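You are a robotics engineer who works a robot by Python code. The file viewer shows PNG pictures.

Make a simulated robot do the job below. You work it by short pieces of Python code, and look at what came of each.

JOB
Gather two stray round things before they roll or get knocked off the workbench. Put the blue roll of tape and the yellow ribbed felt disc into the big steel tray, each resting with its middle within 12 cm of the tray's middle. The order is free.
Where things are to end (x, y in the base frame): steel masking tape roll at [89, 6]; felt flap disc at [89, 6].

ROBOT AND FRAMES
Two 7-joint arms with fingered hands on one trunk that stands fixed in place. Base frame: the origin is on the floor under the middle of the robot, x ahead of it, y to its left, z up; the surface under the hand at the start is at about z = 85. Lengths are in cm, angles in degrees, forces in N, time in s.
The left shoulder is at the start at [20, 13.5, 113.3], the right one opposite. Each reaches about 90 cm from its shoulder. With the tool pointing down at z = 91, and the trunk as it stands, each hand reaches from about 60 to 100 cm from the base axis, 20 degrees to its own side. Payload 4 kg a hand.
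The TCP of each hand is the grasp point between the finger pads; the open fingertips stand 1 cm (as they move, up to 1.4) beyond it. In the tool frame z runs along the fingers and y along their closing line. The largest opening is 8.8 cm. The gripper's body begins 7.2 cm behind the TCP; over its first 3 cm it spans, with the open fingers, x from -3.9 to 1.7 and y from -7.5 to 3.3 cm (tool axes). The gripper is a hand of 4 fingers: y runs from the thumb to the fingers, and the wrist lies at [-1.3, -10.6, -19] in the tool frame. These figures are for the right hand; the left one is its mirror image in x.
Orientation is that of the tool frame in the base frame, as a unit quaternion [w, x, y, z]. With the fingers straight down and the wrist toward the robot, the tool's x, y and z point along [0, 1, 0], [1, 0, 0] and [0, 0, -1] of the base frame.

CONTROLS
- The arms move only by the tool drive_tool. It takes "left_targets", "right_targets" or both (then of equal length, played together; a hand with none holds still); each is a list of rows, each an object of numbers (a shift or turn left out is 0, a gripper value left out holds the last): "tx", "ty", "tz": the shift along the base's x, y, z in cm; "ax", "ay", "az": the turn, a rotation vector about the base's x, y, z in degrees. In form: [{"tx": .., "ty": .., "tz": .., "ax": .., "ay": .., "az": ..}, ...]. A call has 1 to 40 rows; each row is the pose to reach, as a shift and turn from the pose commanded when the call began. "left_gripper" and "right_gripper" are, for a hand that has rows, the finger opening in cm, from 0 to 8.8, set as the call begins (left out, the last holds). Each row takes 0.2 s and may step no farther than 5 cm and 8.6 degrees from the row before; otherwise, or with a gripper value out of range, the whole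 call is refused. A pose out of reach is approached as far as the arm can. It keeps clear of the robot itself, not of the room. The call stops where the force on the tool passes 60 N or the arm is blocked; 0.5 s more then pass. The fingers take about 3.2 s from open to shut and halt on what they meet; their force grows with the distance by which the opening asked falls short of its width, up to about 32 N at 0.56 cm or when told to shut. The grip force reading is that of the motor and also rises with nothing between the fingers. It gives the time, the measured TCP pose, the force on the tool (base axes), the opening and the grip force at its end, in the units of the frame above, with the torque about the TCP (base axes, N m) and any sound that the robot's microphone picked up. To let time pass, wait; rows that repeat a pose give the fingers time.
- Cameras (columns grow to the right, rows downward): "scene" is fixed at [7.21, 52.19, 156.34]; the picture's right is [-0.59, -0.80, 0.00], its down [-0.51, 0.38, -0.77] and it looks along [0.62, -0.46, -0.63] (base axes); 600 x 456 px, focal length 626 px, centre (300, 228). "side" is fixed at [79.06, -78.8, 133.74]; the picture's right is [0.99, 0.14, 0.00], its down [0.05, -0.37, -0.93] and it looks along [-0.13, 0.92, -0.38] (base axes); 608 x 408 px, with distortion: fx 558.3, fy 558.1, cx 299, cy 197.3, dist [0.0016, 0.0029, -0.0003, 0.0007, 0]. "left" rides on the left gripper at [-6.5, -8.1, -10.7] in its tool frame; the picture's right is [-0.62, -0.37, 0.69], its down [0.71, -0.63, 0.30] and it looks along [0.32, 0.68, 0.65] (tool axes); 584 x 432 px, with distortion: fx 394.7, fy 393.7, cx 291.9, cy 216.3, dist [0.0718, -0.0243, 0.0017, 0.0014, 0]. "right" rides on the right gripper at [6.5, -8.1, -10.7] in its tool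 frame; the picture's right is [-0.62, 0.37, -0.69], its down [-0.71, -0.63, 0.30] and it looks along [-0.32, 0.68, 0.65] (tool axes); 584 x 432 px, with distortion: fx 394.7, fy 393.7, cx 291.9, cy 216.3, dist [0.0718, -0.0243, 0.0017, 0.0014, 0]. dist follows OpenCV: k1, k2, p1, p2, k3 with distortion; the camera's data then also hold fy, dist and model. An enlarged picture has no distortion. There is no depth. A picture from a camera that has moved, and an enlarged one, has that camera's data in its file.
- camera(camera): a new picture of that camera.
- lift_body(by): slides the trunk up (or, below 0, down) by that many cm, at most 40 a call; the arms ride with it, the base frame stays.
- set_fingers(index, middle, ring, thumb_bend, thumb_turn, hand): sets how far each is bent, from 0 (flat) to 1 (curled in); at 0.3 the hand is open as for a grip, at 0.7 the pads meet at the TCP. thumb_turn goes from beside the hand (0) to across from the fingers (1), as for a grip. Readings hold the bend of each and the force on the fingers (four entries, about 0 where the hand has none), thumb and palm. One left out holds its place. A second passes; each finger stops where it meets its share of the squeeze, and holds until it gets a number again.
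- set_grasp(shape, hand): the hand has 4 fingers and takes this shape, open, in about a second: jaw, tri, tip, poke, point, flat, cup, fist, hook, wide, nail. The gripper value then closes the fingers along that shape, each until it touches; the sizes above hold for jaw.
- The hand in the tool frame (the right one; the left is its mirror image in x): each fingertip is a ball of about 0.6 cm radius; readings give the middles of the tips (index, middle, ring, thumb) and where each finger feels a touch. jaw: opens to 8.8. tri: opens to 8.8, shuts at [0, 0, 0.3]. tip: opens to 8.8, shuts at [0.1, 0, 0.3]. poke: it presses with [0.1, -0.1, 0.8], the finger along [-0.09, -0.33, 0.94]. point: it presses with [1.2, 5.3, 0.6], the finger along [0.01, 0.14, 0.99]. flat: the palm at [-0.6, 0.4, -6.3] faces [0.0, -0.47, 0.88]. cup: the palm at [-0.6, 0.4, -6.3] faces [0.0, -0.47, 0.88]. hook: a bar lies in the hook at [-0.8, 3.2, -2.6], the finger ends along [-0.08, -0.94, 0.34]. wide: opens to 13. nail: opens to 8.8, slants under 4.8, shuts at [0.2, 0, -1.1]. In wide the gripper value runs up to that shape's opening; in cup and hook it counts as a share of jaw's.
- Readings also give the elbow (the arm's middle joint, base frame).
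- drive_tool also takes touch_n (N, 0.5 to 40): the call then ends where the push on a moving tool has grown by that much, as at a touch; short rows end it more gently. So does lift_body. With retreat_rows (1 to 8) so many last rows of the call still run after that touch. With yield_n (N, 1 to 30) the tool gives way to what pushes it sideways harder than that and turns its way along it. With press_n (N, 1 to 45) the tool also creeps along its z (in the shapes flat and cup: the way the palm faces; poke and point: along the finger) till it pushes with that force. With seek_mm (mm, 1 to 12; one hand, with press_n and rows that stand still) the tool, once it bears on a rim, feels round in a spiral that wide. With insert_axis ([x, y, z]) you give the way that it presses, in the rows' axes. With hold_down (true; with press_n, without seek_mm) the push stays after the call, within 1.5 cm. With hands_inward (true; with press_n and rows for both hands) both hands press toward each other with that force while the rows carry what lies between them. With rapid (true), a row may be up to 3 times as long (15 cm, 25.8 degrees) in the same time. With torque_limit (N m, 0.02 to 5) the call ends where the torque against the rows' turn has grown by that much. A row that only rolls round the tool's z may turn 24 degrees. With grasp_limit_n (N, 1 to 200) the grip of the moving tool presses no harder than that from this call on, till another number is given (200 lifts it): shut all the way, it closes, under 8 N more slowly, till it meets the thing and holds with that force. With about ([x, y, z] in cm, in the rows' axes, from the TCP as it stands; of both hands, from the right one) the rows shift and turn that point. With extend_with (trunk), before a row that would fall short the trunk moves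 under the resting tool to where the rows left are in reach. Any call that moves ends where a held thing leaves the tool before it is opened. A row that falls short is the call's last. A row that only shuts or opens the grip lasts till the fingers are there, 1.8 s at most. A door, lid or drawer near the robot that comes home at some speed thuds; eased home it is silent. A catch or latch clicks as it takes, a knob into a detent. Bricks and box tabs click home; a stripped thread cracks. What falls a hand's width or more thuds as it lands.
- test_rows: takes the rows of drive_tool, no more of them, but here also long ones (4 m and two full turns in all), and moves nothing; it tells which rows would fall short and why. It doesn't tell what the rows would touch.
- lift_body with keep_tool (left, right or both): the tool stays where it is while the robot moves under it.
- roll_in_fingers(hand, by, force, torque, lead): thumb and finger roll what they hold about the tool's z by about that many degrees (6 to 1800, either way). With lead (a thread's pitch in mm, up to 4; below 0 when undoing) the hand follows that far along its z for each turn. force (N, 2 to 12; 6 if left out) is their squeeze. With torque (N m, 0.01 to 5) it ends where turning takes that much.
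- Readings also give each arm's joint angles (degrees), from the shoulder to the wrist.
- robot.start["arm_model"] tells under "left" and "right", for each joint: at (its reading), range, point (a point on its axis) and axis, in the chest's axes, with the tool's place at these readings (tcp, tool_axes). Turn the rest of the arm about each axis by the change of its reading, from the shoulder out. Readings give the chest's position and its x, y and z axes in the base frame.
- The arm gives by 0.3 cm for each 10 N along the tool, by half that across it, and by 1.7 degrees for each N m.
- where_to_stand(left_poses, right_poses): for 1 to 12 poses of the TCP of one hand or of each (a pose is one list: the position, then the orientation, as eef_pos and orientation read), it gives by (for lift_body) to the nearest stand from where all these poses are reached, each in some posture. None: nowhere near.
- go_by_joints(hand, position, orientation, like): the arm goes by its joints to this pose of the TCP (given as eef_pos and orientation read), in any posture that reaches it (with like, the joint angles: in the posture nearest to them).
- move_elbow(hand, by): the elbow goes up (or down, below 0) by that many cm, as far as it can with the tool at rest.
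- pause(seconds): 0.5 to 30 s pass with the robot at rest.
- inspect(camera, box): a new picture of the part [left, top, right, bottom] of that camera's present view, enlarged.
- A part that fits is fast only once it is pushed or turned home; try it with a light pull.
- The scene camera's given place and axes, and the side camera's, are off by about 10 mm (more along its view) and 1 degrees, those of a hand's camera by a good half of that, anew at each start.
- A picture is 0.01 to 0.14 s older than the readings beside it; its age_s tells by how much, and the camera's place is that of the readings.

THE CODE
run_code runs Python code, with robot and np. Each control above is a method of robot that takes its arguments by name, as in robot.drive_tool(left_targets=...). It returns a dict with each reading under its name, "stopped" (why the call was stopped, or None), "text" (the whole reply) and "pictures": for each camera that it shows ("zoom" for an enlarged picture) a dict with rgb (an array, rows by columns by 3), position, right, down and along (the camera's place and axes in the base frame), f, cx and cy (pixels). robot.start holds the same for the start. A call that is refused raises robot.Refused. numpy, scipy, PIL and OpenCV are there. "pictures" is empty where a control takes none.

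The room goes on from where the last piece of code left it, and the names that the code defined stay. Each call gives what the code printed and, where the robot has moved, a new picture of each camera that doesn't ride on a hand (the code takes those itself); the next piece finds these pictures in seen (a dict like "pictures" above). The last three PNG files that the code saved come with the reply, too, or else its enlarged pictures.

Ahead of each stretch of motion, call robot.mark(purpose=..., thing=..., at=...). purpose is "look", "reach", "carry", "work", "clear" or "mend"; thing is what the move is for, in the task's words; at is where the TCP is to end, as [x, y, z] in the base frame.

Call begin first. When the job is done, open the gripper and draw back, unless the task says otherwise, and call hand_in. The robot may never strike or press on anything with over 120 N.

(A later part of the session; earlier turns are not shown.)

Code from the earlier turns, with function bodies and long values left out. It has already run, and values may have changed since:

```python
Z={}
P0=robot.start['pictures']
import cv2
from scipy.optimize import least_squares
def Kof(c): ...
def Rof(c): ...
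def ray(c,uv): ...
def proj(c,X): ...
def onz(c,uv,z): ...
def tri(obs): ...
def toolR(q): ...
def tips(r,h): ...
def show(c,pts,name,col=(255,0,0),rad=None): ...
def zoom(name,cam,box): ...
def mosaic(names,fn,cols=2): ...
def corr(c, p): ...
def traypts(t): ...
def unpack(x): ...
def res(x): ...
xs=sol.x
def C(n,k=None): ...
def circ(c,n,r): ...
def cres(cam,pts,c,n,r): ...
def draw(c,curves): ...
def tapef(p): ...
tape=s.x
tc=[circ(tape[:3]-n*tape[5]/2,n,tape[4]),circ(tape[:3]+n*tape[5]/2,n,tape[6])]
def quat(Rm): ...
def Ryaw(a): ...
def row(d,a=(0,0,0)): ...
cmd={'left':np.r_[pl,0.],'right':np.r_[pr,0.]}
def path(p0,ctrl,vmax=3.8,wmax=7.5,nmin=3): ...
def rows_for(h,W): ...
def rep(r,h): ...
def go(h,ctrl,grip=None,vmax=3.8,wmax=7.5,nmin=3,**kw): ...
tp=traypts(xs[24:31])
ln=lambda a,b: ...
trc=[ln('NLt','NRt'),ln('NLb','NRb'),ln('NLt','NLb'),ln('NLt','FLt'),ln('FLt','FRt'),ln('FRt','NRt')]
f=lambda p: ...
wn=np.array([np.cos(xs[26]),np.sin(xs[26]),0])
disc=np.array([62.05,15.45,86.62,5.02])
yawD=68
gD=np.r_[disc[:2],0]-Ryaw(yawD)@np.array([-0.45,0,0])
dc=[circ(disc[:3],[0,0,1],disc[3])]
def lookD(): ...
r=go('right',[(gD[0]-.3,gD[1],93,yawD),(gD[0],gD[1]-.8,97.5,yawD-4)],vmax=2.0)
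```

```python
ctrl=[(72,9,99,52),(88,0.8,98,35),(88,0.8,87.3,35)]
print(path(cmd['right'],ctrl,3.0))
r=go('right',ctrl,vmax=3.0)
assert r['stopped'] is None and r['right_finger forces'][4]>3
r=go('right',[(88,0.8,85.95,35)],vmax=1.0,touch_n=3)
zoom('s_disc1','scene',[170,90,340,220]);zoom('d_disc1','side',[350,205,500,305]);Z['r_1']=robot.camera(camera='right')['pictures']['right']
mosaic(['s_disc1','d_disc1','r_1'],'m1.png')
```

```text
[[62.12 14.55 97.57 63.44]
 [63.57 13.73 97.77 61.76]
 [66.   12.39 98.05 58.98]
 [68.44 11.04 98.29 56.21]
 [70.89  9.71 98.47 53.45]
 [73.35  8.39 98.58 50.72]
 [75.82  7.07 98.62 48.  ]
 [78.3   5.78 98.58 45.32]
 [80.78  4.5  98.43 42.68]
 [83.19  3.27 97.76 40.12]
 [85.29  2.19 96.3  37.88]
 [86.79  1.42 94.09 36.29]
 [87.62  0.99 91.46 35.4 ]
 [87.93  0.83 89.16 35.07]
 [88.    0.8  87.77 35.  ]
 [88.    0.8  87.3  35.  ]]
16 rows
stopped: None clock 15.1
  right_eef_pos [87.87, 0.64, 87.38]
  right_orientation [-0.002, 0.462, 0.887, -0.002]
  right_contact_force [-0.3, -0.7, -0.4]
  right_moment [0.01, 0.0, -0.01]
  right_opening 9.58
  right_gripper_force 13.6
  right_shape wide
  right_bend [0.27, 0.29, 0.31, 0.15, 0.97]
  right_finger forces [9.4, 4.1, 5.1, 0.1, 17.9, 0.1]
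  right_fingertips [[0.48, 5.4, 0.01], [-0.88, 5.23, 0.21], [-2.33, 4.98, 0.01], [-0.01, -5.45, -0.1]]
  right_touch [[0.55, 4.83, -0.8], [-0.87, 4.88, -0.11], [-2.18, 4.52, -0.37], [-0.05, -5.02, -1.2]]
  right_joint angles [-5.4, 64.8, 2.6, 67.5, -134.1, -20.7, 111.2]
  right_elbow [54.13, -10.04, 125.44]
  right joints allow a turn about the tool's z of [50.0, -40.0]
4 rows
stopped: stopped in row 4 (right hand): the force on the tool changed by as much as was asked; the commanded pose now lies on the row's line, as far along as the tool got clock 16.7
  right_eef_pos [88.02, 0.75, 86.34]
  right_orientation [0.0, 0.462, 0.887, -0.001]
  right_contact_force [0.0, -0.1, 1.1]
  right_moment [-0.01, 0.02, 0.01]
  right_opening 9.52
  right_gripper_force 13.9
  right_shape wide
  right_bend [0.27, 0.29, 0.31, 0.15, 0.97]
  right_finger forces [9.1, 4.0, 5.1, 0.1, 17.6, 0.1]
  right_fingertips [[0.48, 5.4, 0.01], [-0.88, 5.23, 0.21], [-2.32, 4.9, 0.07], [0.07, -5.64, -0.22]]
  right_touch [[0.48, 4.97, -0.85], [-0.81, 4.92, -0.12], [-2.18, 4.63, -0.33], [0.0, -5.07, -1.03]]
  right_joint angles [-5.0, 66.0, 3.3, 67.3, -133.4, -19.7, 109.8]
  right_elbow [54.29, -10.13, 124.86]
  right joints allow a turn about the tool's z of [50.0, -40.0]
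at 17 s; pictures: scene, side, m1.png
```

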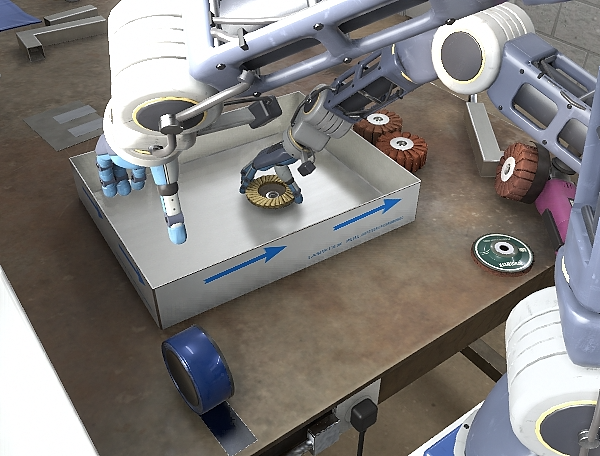

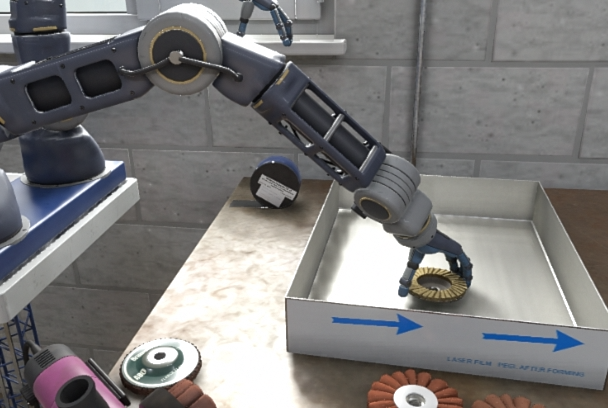

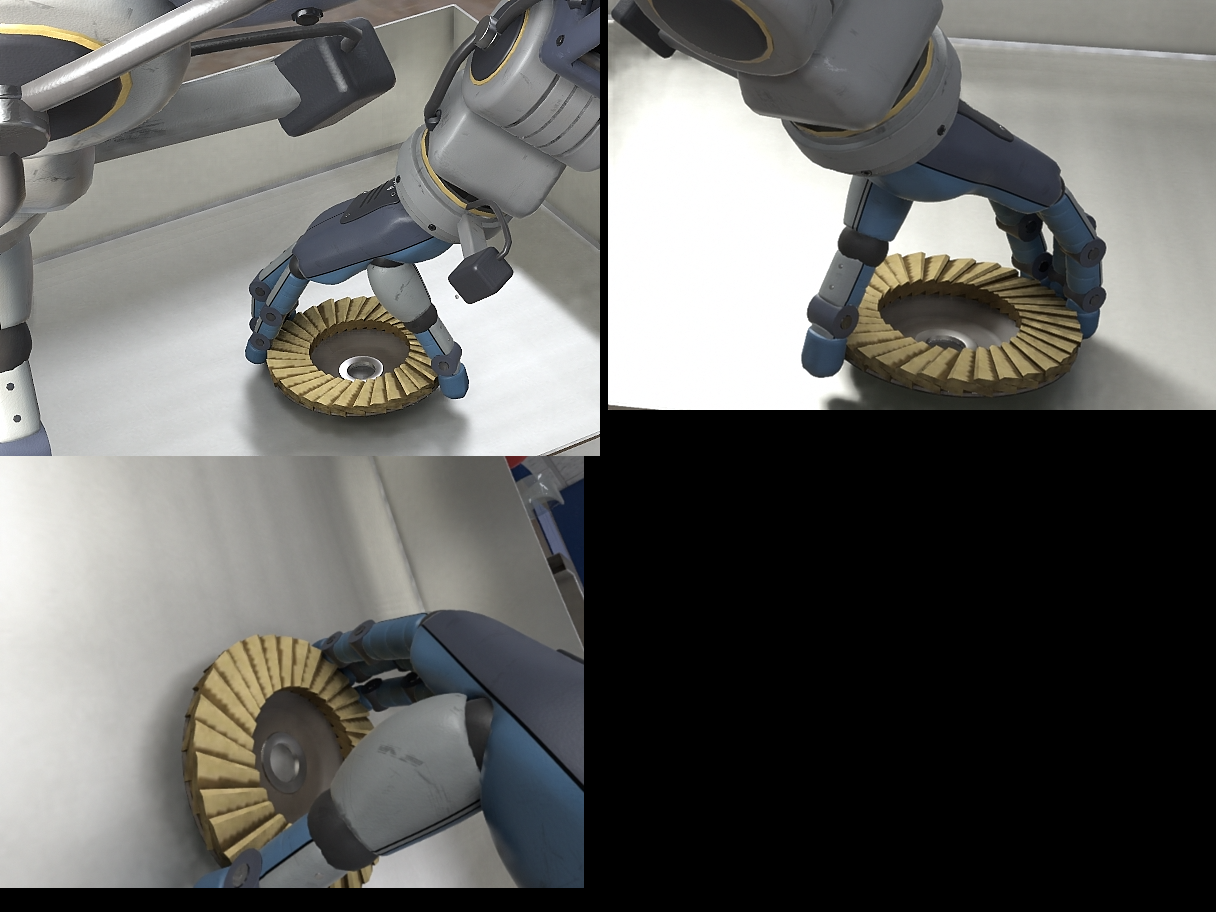

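```python
ctrl=[(88,0.75,102,35),(70,-16,117,15)]
print(robot.test_rows(right_targets=rows_for('right',path(cmd['right'],ctrl)))['text'])
robot.mark(purpose='clear',thing='yellow ribbed felt disc',at=[70,-16,117])
r=robot.drive_tool(right_targets=[row((0,0,0))],right_gripper=12.0);rep(r,'right')
assert r['right_opening']>11.2
r=go('right',ctrl)
zoom('s_disc1','scene',[220,155,320,230]);zoom('d_disc1','side',[390,255,490,322]);zoom('s_tape3','scene',[140,310,290,456]);zoom('d_tape3','side',[220,140,320,220])
mosaic(['s_disc1','d_disc1',draw(C('s_tape3'),tc+trc),draw(C('d_tape3'),tc+trc)],'m1.png')
```

```text
every row is in reach
right fingertips at the last pose, as now bent (base frame): [[74.9, -14.1, 117.0], [75.1, -15.5, 116.8], [75.2, -17.0, 117.0], [64.4, -17.5, 117.2]]
stopped: None clock 17.8
  right_eef_pos [88.0, 0.76, 86.32]
  right_orientation [-0.001, 0.462, 0.887, -0.002]
  right_contact_force [-0.2, 0.1, 0.9]
  right_mean force [0.22, -0.15, 0.35]
  right_moment [0.01, -0.01, 0.0]
  right_opening 12.21
  right_gripper_force 0.0
  right_shape wide
  right_bend [0.17, 0.19, 0.17, 0.0, 1.0]
  right_finger forces [0.0, 0.1, 0.1, 0.0, 0.1, 0.1]
  right_fingertips [[0.5, 6.57, -0.89], [-0.93, 6.46, -0.69], [-2.36, 6.6, -1.04], [0.04, -6.67, -0.84]]
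  right_joint angles [-5.1, 66.0, 3.2, 67.2, -133.4, -19.8, 109.9]
  right_elbow [54.29, -10.13, 124.86]
  right joints allow a turn about the tool's z of [50.0, -40.0]
14 rows
stopped: None clock 21.1
  right_eef_pos [69.82, -16.06, 117.03]
  right_orientation [0.001, 0.608, 0.794, 0.002]
  right_contact_force [-0.2, -0.1, -0.3]
  right_moment [0.02, -0.03, -0.01]
  right_opening 12.15
  right_gripper_force 0.0
  right_shape wide
  right_bend [0.18, 0.19, 0.17, 0.0, 1.0]
  right_finger forces [0.0, 0.0, 0.1, 0.0, 0.1, 0.0]
  right_fingertips [[0.5, 6.57, -0.89], [-0.93, 6.46, -0.69], [-2.36, 6.6, -1.04], [0.04, -6.67, -0.84]]
  right_joint angles [-7.3, 11.5, -19.2, 107.8, -142.5, -32.1, 127.4]
  right_elbow [30.55, -13.46, 148.0]
  right joints allow a turn about the tool's z of [20.0, -130.0]
at 21 s; pictures: scene, side, m1.png
```

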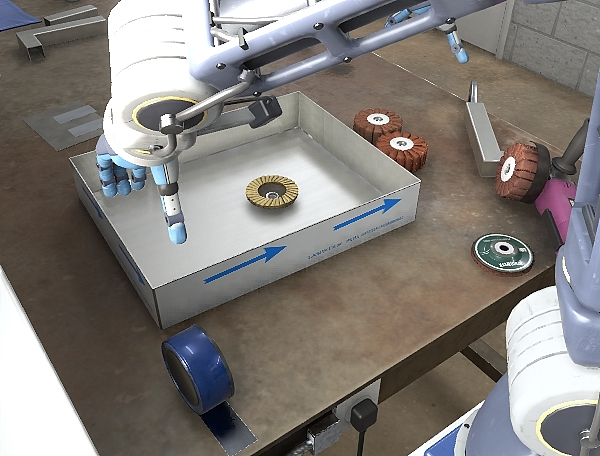

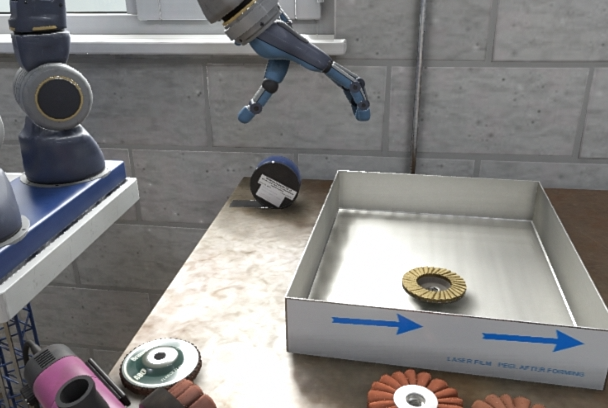

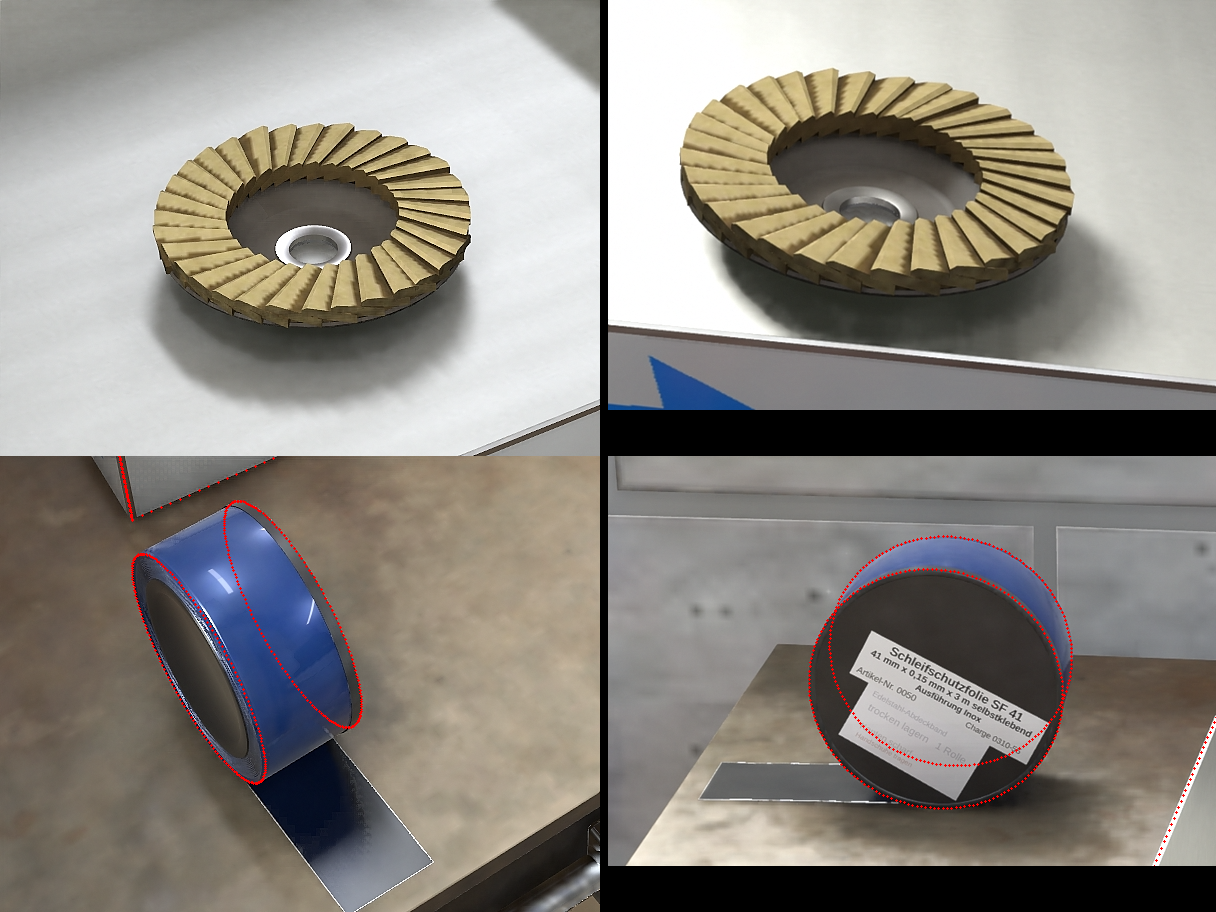

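```python
print('disc',tri([(C('s_disc1'),(314,247)),(C('d_disc1'),(262,210))]))
yawT=91.5
gT=tape[:3]+[0,-.1,4.3]-Ryaw(yawT)@np.array([0.5,0,0]);print(gT)
ctrl=[(gT[0],gT[1],109,yawT*.85),(gT[0],gT[1],99.5,yawT)]
W=path(cmd['left'],ctrl)
for y2 in (60,45,30): print(robot.test_rows(left_targets=rows_for('left',list(W)+[np.r_[gT,yawT],np.r_[gT[:2],108,yawT],np.array([88,12.5,108,y2]),np.array([88,12.5,95,y2])]))['text'])
robot.mark(purpose='reach',thing='blue roll of tape',at=[float(v) for v in gT])
r=go('left',ctrl,grip=7.6)
def lookT():
    zoom('s_tape3','scene',[120,265,320,430]);zoom('d_tape3','side',[210,115,350,215]);Z['l_1']=robot.camera(camera='left')['pictures']['left']
    T=tips(r,'left');print(T,T-tape[:3])
    tcs=[circ(t,[0,0,1],.6)[::10] for t in T]
    mosaic([draw(C(k),[c[::3] for c in tc]+tcs) for k in ['s_tape3','d_tape3','l_1']],'m1.png')
lookT()
```

```text
disc (array([88.06,  0.17, 85.8 ]), array([0., 0.]))
[57.14 32.86 94.73]
every row is in reach
left fingertips at the last pose, as now bent (base frame): [[90.8, 16.5, 94.9], [89.6, 17.3, 94.8], [88.4, 18.0, 95.1], [85.4, 8.2, 95.0]]
every row is in reach
left fingertips at the last pose, as now bent (base frame): [[91.7, 15.6, 94.9], [90.8, 16.7, 94.8], [89.8, 17.7, 95.1], [84.4, 9.0, 95.0]]
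every row is in reach
left fingertips at the last pose, as now bent (base frame): [[92.4, 14.5, 94.9], [91.8, 15.8, 94.8], [91.1, 17.0, 95.1], [83.6, 10.0, 95.0]]
15 rows
stopped: None clock 25.0
  left_eef_pos [57.09, 32.85, 99.76]
  left_orientation [-0.001, -0.014, 1.0, -0.002]
  left_contact_force [-0.1, 0.5, 0.3]
  left_moment [-0.01, 0.06, 0.0]
  left_opening 7.61
  left_gripper_force 0.0
  left_shape jaw
  left_bend [0.35, 0.35, 0.35, 0.36, 0.98]
  left_finger forces [0.1, 0.1, 0.0, 0.1, 0.1, 0.0]
  left_fingertips [[-0.53, 4.31, 0.4], [0.9, 4.36, 0.25], [2.22, 4.5, 0.06], [0.0, -4.48, 0.27]]
  left_joint angles [26.6, 24.7, 15.1, 126.5, -68.9, 45.9, 135.8]
  left_elbow [36.59, 20.7, 144.78]
  left joints allow a turn about the tool's z of [360.0, -160.0]
[[57.5  37.17 99.34]
 [56.07 37.18 99.49]
 [54.74 37.29 99.69]
 [57.21 28.37 99.51]] [[ 0.86  4.22  8.92]
 [-0.57  4.23  9.07]
 [-1.9   4.33  9.26]
 [ 0.57 -4.58  9.08]]
at 25 s; pictures: scene, side, m1.png
```

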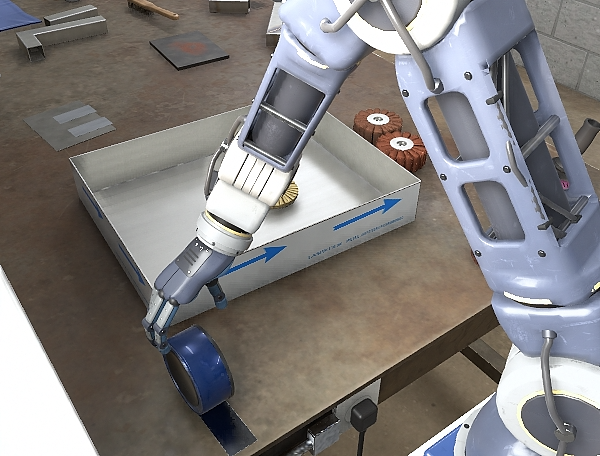

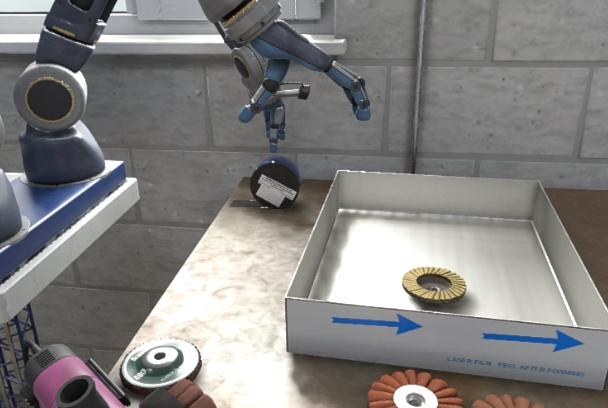

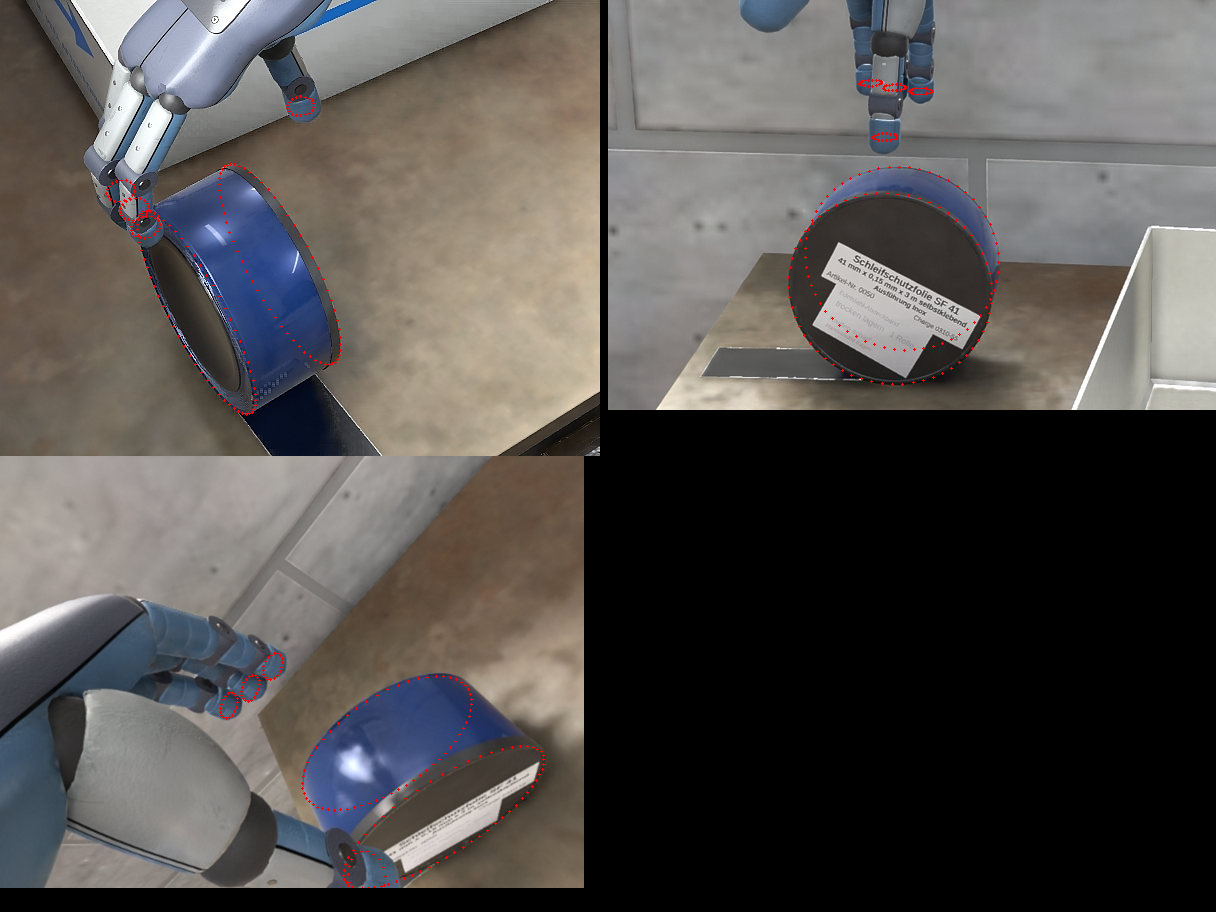

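```python
gT=np.array([57.14,32.95,94.2])
robot.mark(purpose='reach',thing='blue roll of tape',at=[float(v) for v in gT])
r=go('left',[(gT[0],gT[1],gT[2],yawT)],vmax=2.0)
assert r['stopped'] is None and max(r['left_finger forces'])<1
r=robot.drive_tool(left_targets=[row((0,0,0))],left_gripper=3.2,grasp_limit_n=20);rep(r,'left')
lookT()
```

```text
6 rows
stopped: None clock 26.7
  left_eef_pos [56.98, 32.92, 94.31]
  left_orientation [-0.001, -0.014, 1.0, -0.003]
  left_contact_force [-0.5, 0.8, 0.7]
  left_moment [0.01, 0.0, -0.01]
  left_opening 7.61
  left_gripper_force 0.0
  left_shape jaw
  left_bend [0.35, 0.35, 0.35, 0.36, 0.98]
  left_finger forces [0.0, 0.1, 0.0, 0.0, 0.0, 0.1]
  left_fingertips [[-0.53, 4.31, 0.4], [0.9, 4.36, 0.25], [2.22, 4.5, 0.06], [0.0, -4.48, 0.27]]
  left_joint angles [23.8, 32.4, 11.6, 127.4, -78.2, 43.0, 147.5]
  left_elbow [40.66, 21.59, 141.76]
  left joints allow a turn about the tool's z of [360.0, -170.0]
stopped: None clock 28.2
  left_eef_pos [57.01, 32.9, 94.23]
  left_orientation [-0.001, -0.014, 1.0, -0.003]
  left_contact_force [0.2, 0.4, 0.1]
  left_mean force [-0.15, 0.12, 0.11]
  left_moment [-0.05, -0.02, -0.04]
  left_opening 3.85
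  left_gripper_force 20.0
  left_shape jaw
  left_bend [0.51, 0.52, 0.52, 0.55, 1.0]
  left_finger forces [11.3, 6.1, 2.6, 0.0, 20.0, 0.0]
  left_fingertips [[-0.42, 2.58, 0.32], [1.07, 2.58, 0.26], [2.36, 2.64, -0.05], [-0.14, -2.77, 0.28]]
  left_touch [[-0.55, 2.4, 0.32], [1.02, 2.42, 0.33], [2.27, 2.13, 0.13], [-0.07, -2.36, 0.3]]
  left_joint angles [23.8, 32.5, 11.6, 127.3, -78.2, 43.0, 147.4]
  left_elbow [40.92, 22.16, 141.77]
  left joints allow a turn about the tool's z of [360.0, -170.0]
[[57.36 35.49 93.89]
 [55.87 35.45 93.96]
 [54.58 35.47 94.27]
 [57.23 30.13 93.97]] [[ 0.72  2.54  3.47]
 [-0.77  2.5   3.53]
 [-2.06  2.52  3.84]
 [ 0.59 -2.82  3.54]]
at 28 s; pictures: scene, side, m1.png
```

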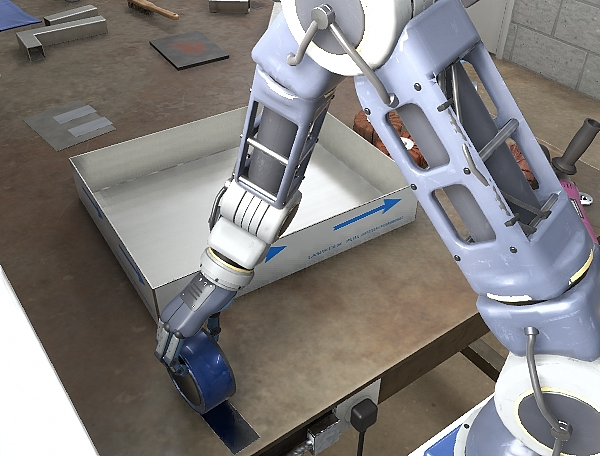

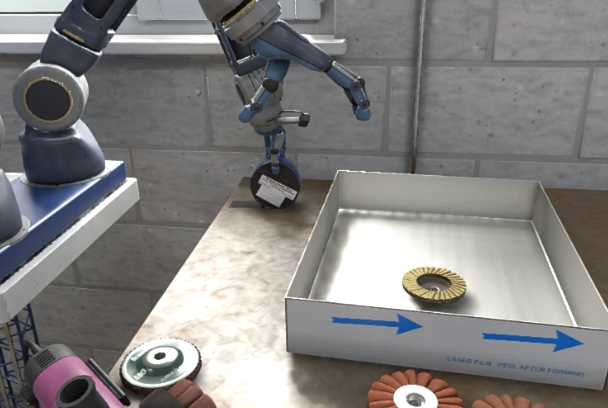

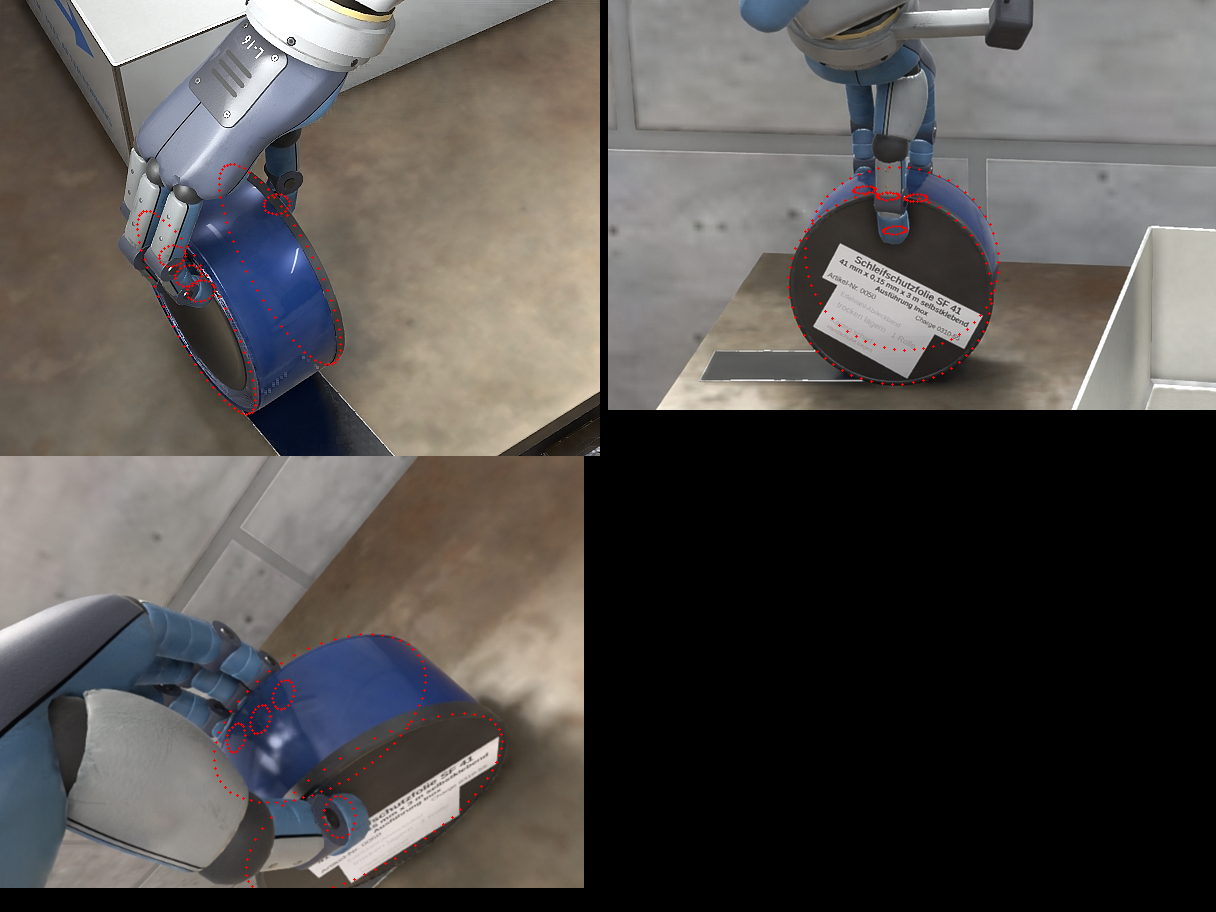

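```python
robot.mark(purpose='carry',thing='blue roll of tape',at=[88.6,12,94.6])
r=go('left',[(gT[0],gT[1],102,yawT),(gT[0]+1.2,gT[1]-1.2,107,yawT-3)],vmax=2.5)
zoom('s_tape3','scene',[90,200,330,400]);zoom('d_tape3','side',[205,80,355,185]);Z['l_1']=robot.camera(camera='left')['pictures']['left']
mosaic(['s_tape3','d_tape3','l_1'],'m1.png')
```

```text
8 rows
stopped: None clock 30.2
  left_eef_pos [58.29, 31.82, 107.13]
  left_orientation [0.0, 0.012, 1.0, -0.002]
  left_contact_force [0.3, -0.2, -1.7]
  left_moment [0.01, 0.0, -0.01]
  left_opening 3.72
  left_gripper_force 20.2
  left_shape jaw
  left_bend [0.51, 0.51, 0.52, 0.55, 1.0]
  left_finger forces [10.5, 6.4, 3.3, 0.0, 20.2, 0.0]
  left_fingertips [[-0.42, 2.6, 0.25], [0.91, 2.63, 0.32], [2.36, 2.64, -0.05], [-0.04, -2.72, 0.27]]
  left_touch [[-0.51, 2.34, 0.26], [0.83, 2.25, 0.27], [2.3, 2.3, 0.03], [0.05, -2.42, 0.24]]
  left_joint angles [28.0, 15.8, 18.4, 121.9, -57.3, 51.0, 119.0]
  left_elbow [32.19, 18.62, 147.06]
  left joints allow a turn about the tool's z of [60.0, -150.0]
at 30 s; pictures: scene, side, m1.png
```

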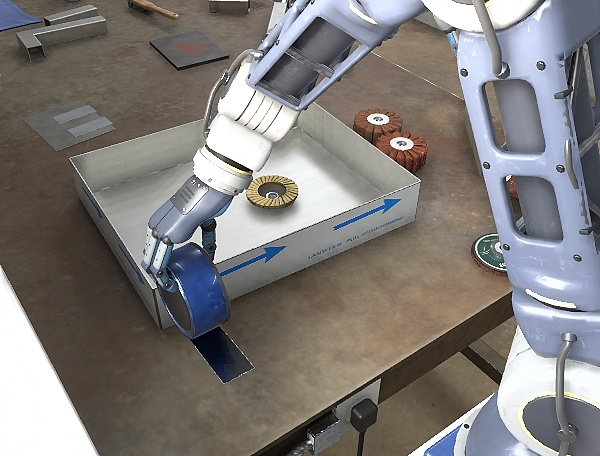

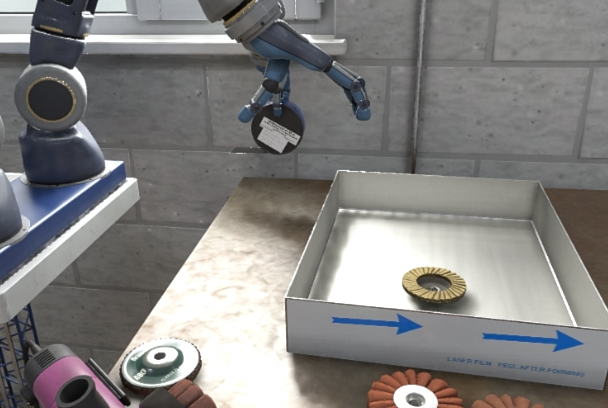

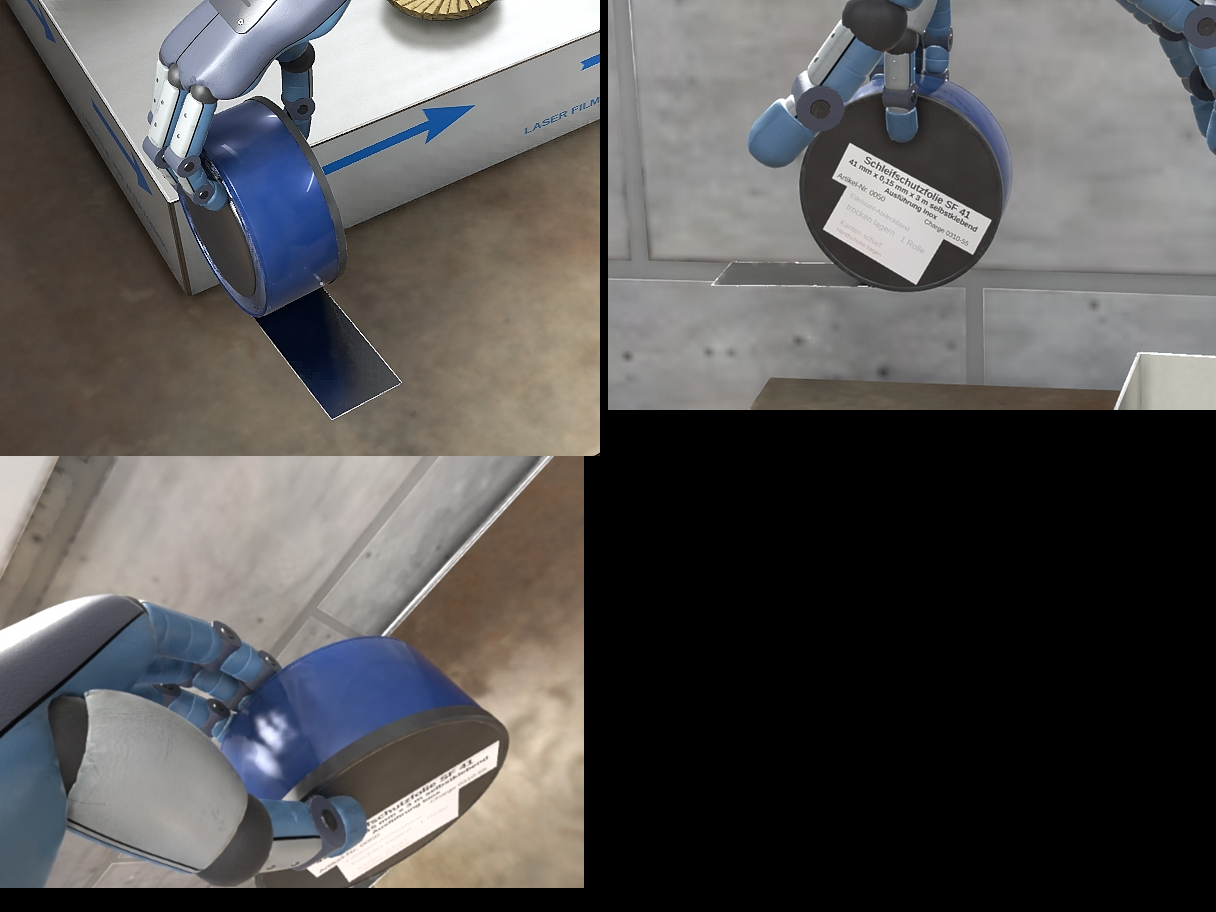

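```python
ctrl=[(72,21.5,107.5,68),(88.6,11.8,107.5,45),(88.6,11.8,95.8,45)]
W=path(cmd['left'],ctrl,3.0)
for w in W:
    tail=w[:3]+Ryaw(w[3])@np.array([10.9,0,9.2]); print(w,'tail',tail,round(float((tail-tp['NLb'])@wn),1))
r=go('left',ctrl,vmax=3.0)
assert r['stopped'] is None and r['left_finger forces'][4]>5
r=go('left',[(88.6,11.8,94.3,45)],vmax=0.8,touch_n=3)
def lookP():
    zoom('s_p','scene',[140,110,320,250]);zoom('d_p','side',[355,180,515,305]);Z['l_1']=robot.camera(camera='left')['pictures']['left'];Z['r_1']=robot.camera(camera='right')['pictures']['right']
    mosaic(['s_p','d_p','l_1','r_1'],'m1.png')
lookP()
```

```text
[ 58.8   31.41 107.02  87.81] tail [47.91 31.82 97.82] -22.2
[ 60.18  30.37 107.07  85.74] tail [49.31 31.18 97.87] -20.8
[ 62.5   28.67 107.14  82.29] tail [51.69 30.13 97.94] -18.3
[ 64.82  26.97 107.22  78.84] tail [54.13 29.08 98.02] -15.8
[ 67.16  25.3  107.29  75.38] tail [56.61 28.05 98.09] -13.3
[ 69.51  23.65 107.35  71.93] tail [59.15 27.03 98.15] -10.7
[ 71.88  22.02 107.4   68.48] tail [61.74 26.02 98.2 ] -8.1
[ 74.27  20.42 107.45  65.03] tail [64.39 25.02 98.25] -5.4
[ 76.68  18.86 107.48  61.58] tail [67.1  24.05 98.28] -2.6
[ 79.13  17.35 107.5   58.13] tail [69.87 23.1  98.3 ] 0.2
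[ 81.6   15.89 107.42  54.69] tail [72.71 22.19 98.22] 3.1
[ 84.01  14.48 106.73  51.36] tail [75.49 21.29 97.53] 5.9
[ 86.07  13.28 105.16  48.51] tail [77.9  20.5  95.96] 8.4
[ 87.48  12.45 102.81  46.55] tail [79.57 19.95 93.61] 10.1
[ 88.25  12.   100.09  45.48] tail [80.48 19.64 90.89] 11.0
[88.54 11.84 97.72 45.08] tail [80.82 19.53 88.52] 11.3
[88.6  11.8  96.28 45.  ] tail [80.89 19.51 87.08] 11.4
[88.6 11.8 95.8 45. ] tail [80.89 19.51 86.6 ] 11.4
18 rows
stopped: None clock 34.2
  left_eef_pos [88.55, 11.75, 95.92]
  left_orientation [-0.001, 0.382, 0.924, -0.002]
  left_contact_force [-1.0, -0.2, -2.5]
  left_moment [-0.02, -0.05, -0.03]
  left_opening 3.72
  left_gripper_force 19.9
  left_shape jaw
  left_bend [0.51, 0.51, 0.52, 0.55, 1.0]
  left_finger forces [10.5, 6.4, 3.3, 0.0, 20.3, 0.0]
  left_fingertips [[-0.42, 2.6, 0.25], [0.91, 2.63, 0.32], [2.36, 2.64, -0.05], [-0.04, -2.72, 0.27]]
  left_touch [[-0.59, 2.34, 0.28], [0.9, 2.33, 0.28], [2.35, 2.25, -0.07], [-0.02, -2.35, 0.27]]
  left_joint angles [5.6, 59.3, 26.3, 67.9, -71.0, 52.6, 94.2]
  left_elbow [52.72, 15.04, 128.87]
  left joints allow a turn about the tool's z of [120.0, -40.0]
5 rows
stopped: stopped in row 5 (left hand): the force on the tool changed by as much as was asked; the commanded pose now lies on the row's line, as far along as the tool got clock 35.9
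  left_eef_pos [88.58, 11.81, 94.8]
  left_orientation [-0.001, 0.382, 0.924, -0.002]
  left_contact_force [0.2, -0.4, -1.5]
  left_moment [-0.04, 0.04, -0.02]
  left_opening 3.72
  left_gripper_force 19.9
  left_shape jaw
  left_bend [0.51, 0.52, 0.53, 0.55, 1.0]
  left_finger forces [10.7, 6.4, 3.2, 0.0, 20.1, 0.0]
  left_fingertips [[-0.42, 2.6, 0.25], [0.91, 2.63, 0.32], [2.35, 2.58, -0.02], [-0.05, -2.69, 0.26]]
  left_touch [[-0.52, 2.24, 0.28], [0.9, 2.31, 0.31], [2.38, 2.19, 0.0], [-0.07, -2.42, 0.32]]
  left_joint angles [5.2, 60.2, 25.4, 68.0, -71.4, 51.6, 95.3]
  left_elbow [52.81, 14.85, 128.32]
  left joints allow a turn about the tool's z of [120.0, -40.0]
at 36 s; pictures: scene, side, m1.png
```

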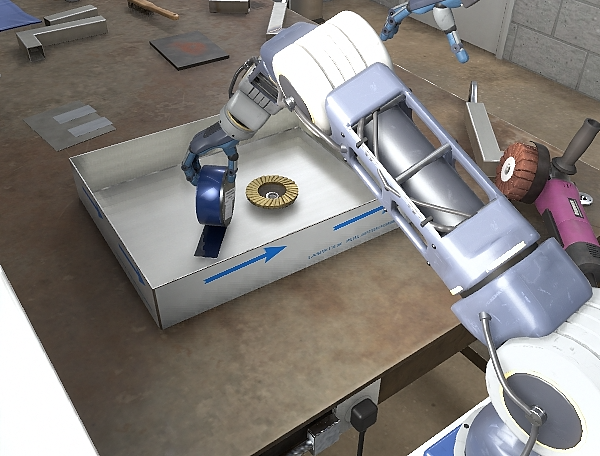

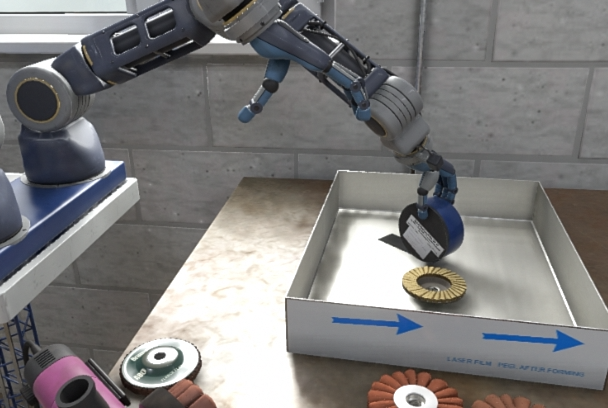

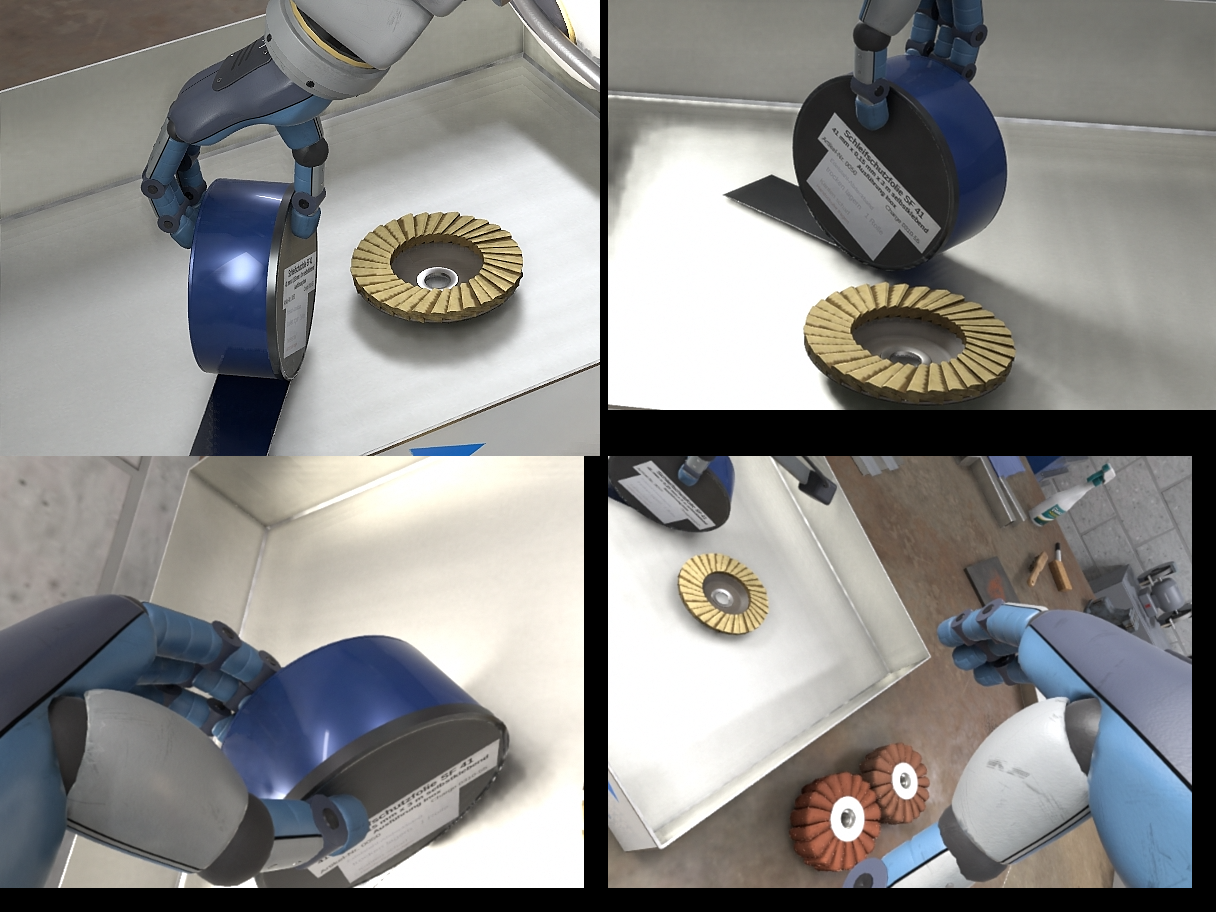

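```python
robot.mark(purpose='clear',thing='blue roll of tape',at=[74,22,114])
r=robot.drive_tool(left_targets=[row((0,0,0))],left_gripper=7.6);rep(r,'left')
lookP()
```

```text
stopped: None clock 37.1
  left_eef_pos [88.41, 11.83, 94.69]
  left_orientation [-0.001, 0.382, 0.924, -0.002]
  left_contact_force [0.0, 0.7, 0.6]
  left_mean force [0.11, -0.22, -0.45]
  left_moment [0.01, 0.01, 0.0]
  left_opening 7.67
  left_gripper_force 0.1
  left_shape jaw
  left_bend [0.35, 0.35, 0.35, 0.36, 0.98]
  left_finger forces [0.1, 0.0, 0.0, 0.1, 0.0, 0.0]
  left_fingertips [[-0.45, 4.44, 0.35], [1.03, 4.41, 0.45], [2.35, 4.4, -0.01], [-0.04, -4.56, 0.2]]
  left_joint angles [5.2, 60.2, 25.4, 68.0, -71.5, 51.6, 95.3]
  left_elbow [52.57, 14.99, 128.13]
  left joints allow a turn about the tool's z of [120.0, -40.0]
at 37 s; pictures: scene, side, m1.png
```

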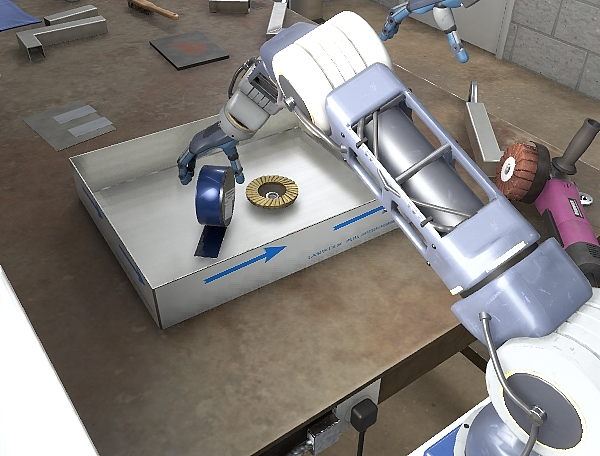

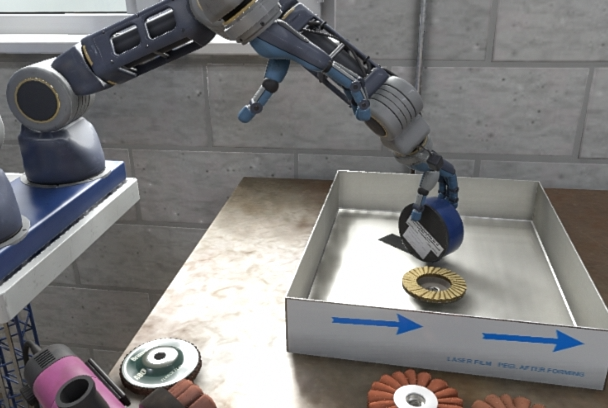

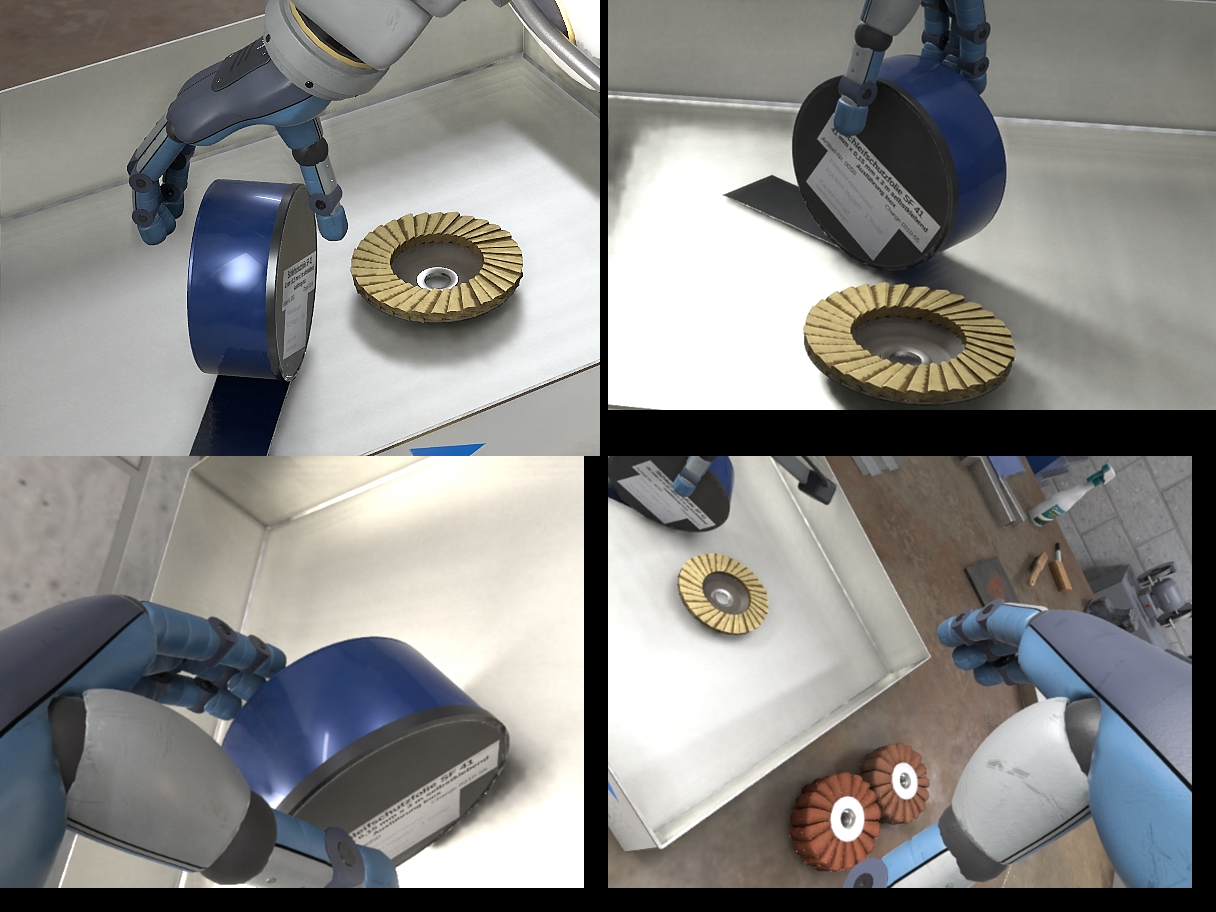

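```python
before=Z['d_p']['rgb'].copy()
r=go('left',[(88.5,11.8,107,45),(74,22,114,35)])
zoom('s_p','scene',[140,130,320,270]);zoom('d_p','side',[355,180,515,305])
cap=[(185,150),(251,75),(351,195),(292,269),(320,118),(212,218),(203,93),(335,250)]
n2=np.array([np.cos(np.radians(45)),np.sin(np.radians(45)),0])
s=least_squares(lambda p:cres(C('d_p'),cap,np.r_[p,90.85],n2,5.35),[87,10]);tcen=np.r_[s.x,90.85]+n2*2.27
print('roll',tcen,s.fun,'dist',np.linalg.norm(tcen[:2]-xs[24:26]),'disc dist',np.linalg.norm(np.array([88.06,.17])-xs[24:26]))
cv=[circ(tcen-n2*2.27,n2,5.35)[::3],circ(tcen+n2*2.27,n2,5.3)[::3],circ([88.06,.17,87.1],[0,0,1],5)[::3]]
sc=robot.camera(camera='scene')['pictures']['scene'];sd=robot.camera(camera='side')['pictures']['side']
mosaic([draw(C('s_p'),cv),draw(C('d_p'),cv),cv2.absdiff(before,Z['d_p']['rgb'])],'m1.png')
mosaic([cv2.absdiff(sc['rgb'],P0['scene']['rgb']),cv2.absdiff(sd['rgb'],P0['side']['rgb'])],'m2.png')
```

```text
11 rows
stopped: None clock 39.7
  left_eef_pos [73.91, 22.06, 113.88]
  left_orientation [0.001, 0.462, 0.887, -0.002]
  left_contact_force [-0.4, 0.6, -0.2]
  left_moment [0.01, -0.03, -0.01]
  left_opening 7.67
  left_gripper_force 0.1
  left_shape jaw
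  left_bend [0.35, 0.35, 0.35, 0.36, 0.98]
  left_finger forces [0.0, 0.1, 0.0, 0.0, 0.0, 0.1]
  left_fingertips [[-0.45, 4.44, 0.35], [1.03, 4.41, 0.45], [2.35, 4.4, -0.01], [-0.03, -4.53, 0.2]]
  left_joint angles [32.6, 22.1, 35.9, 102.0, -55.3, 39.4, 70.8]
  left_elbow [34.9, 20.28, 145.47]
  left joints allow a turn about the tool's z of [160.0, -110.0]
roll [88.3  11.86 90.85] [ 0.4  -0.02  0.34 -0.07  0.08 -0.03  0.19  0.2 ] dist 5.595995780199919 disc dist 6.132048497230284
at 40 s; pictures: scene, side, m1.png, m2.png
```

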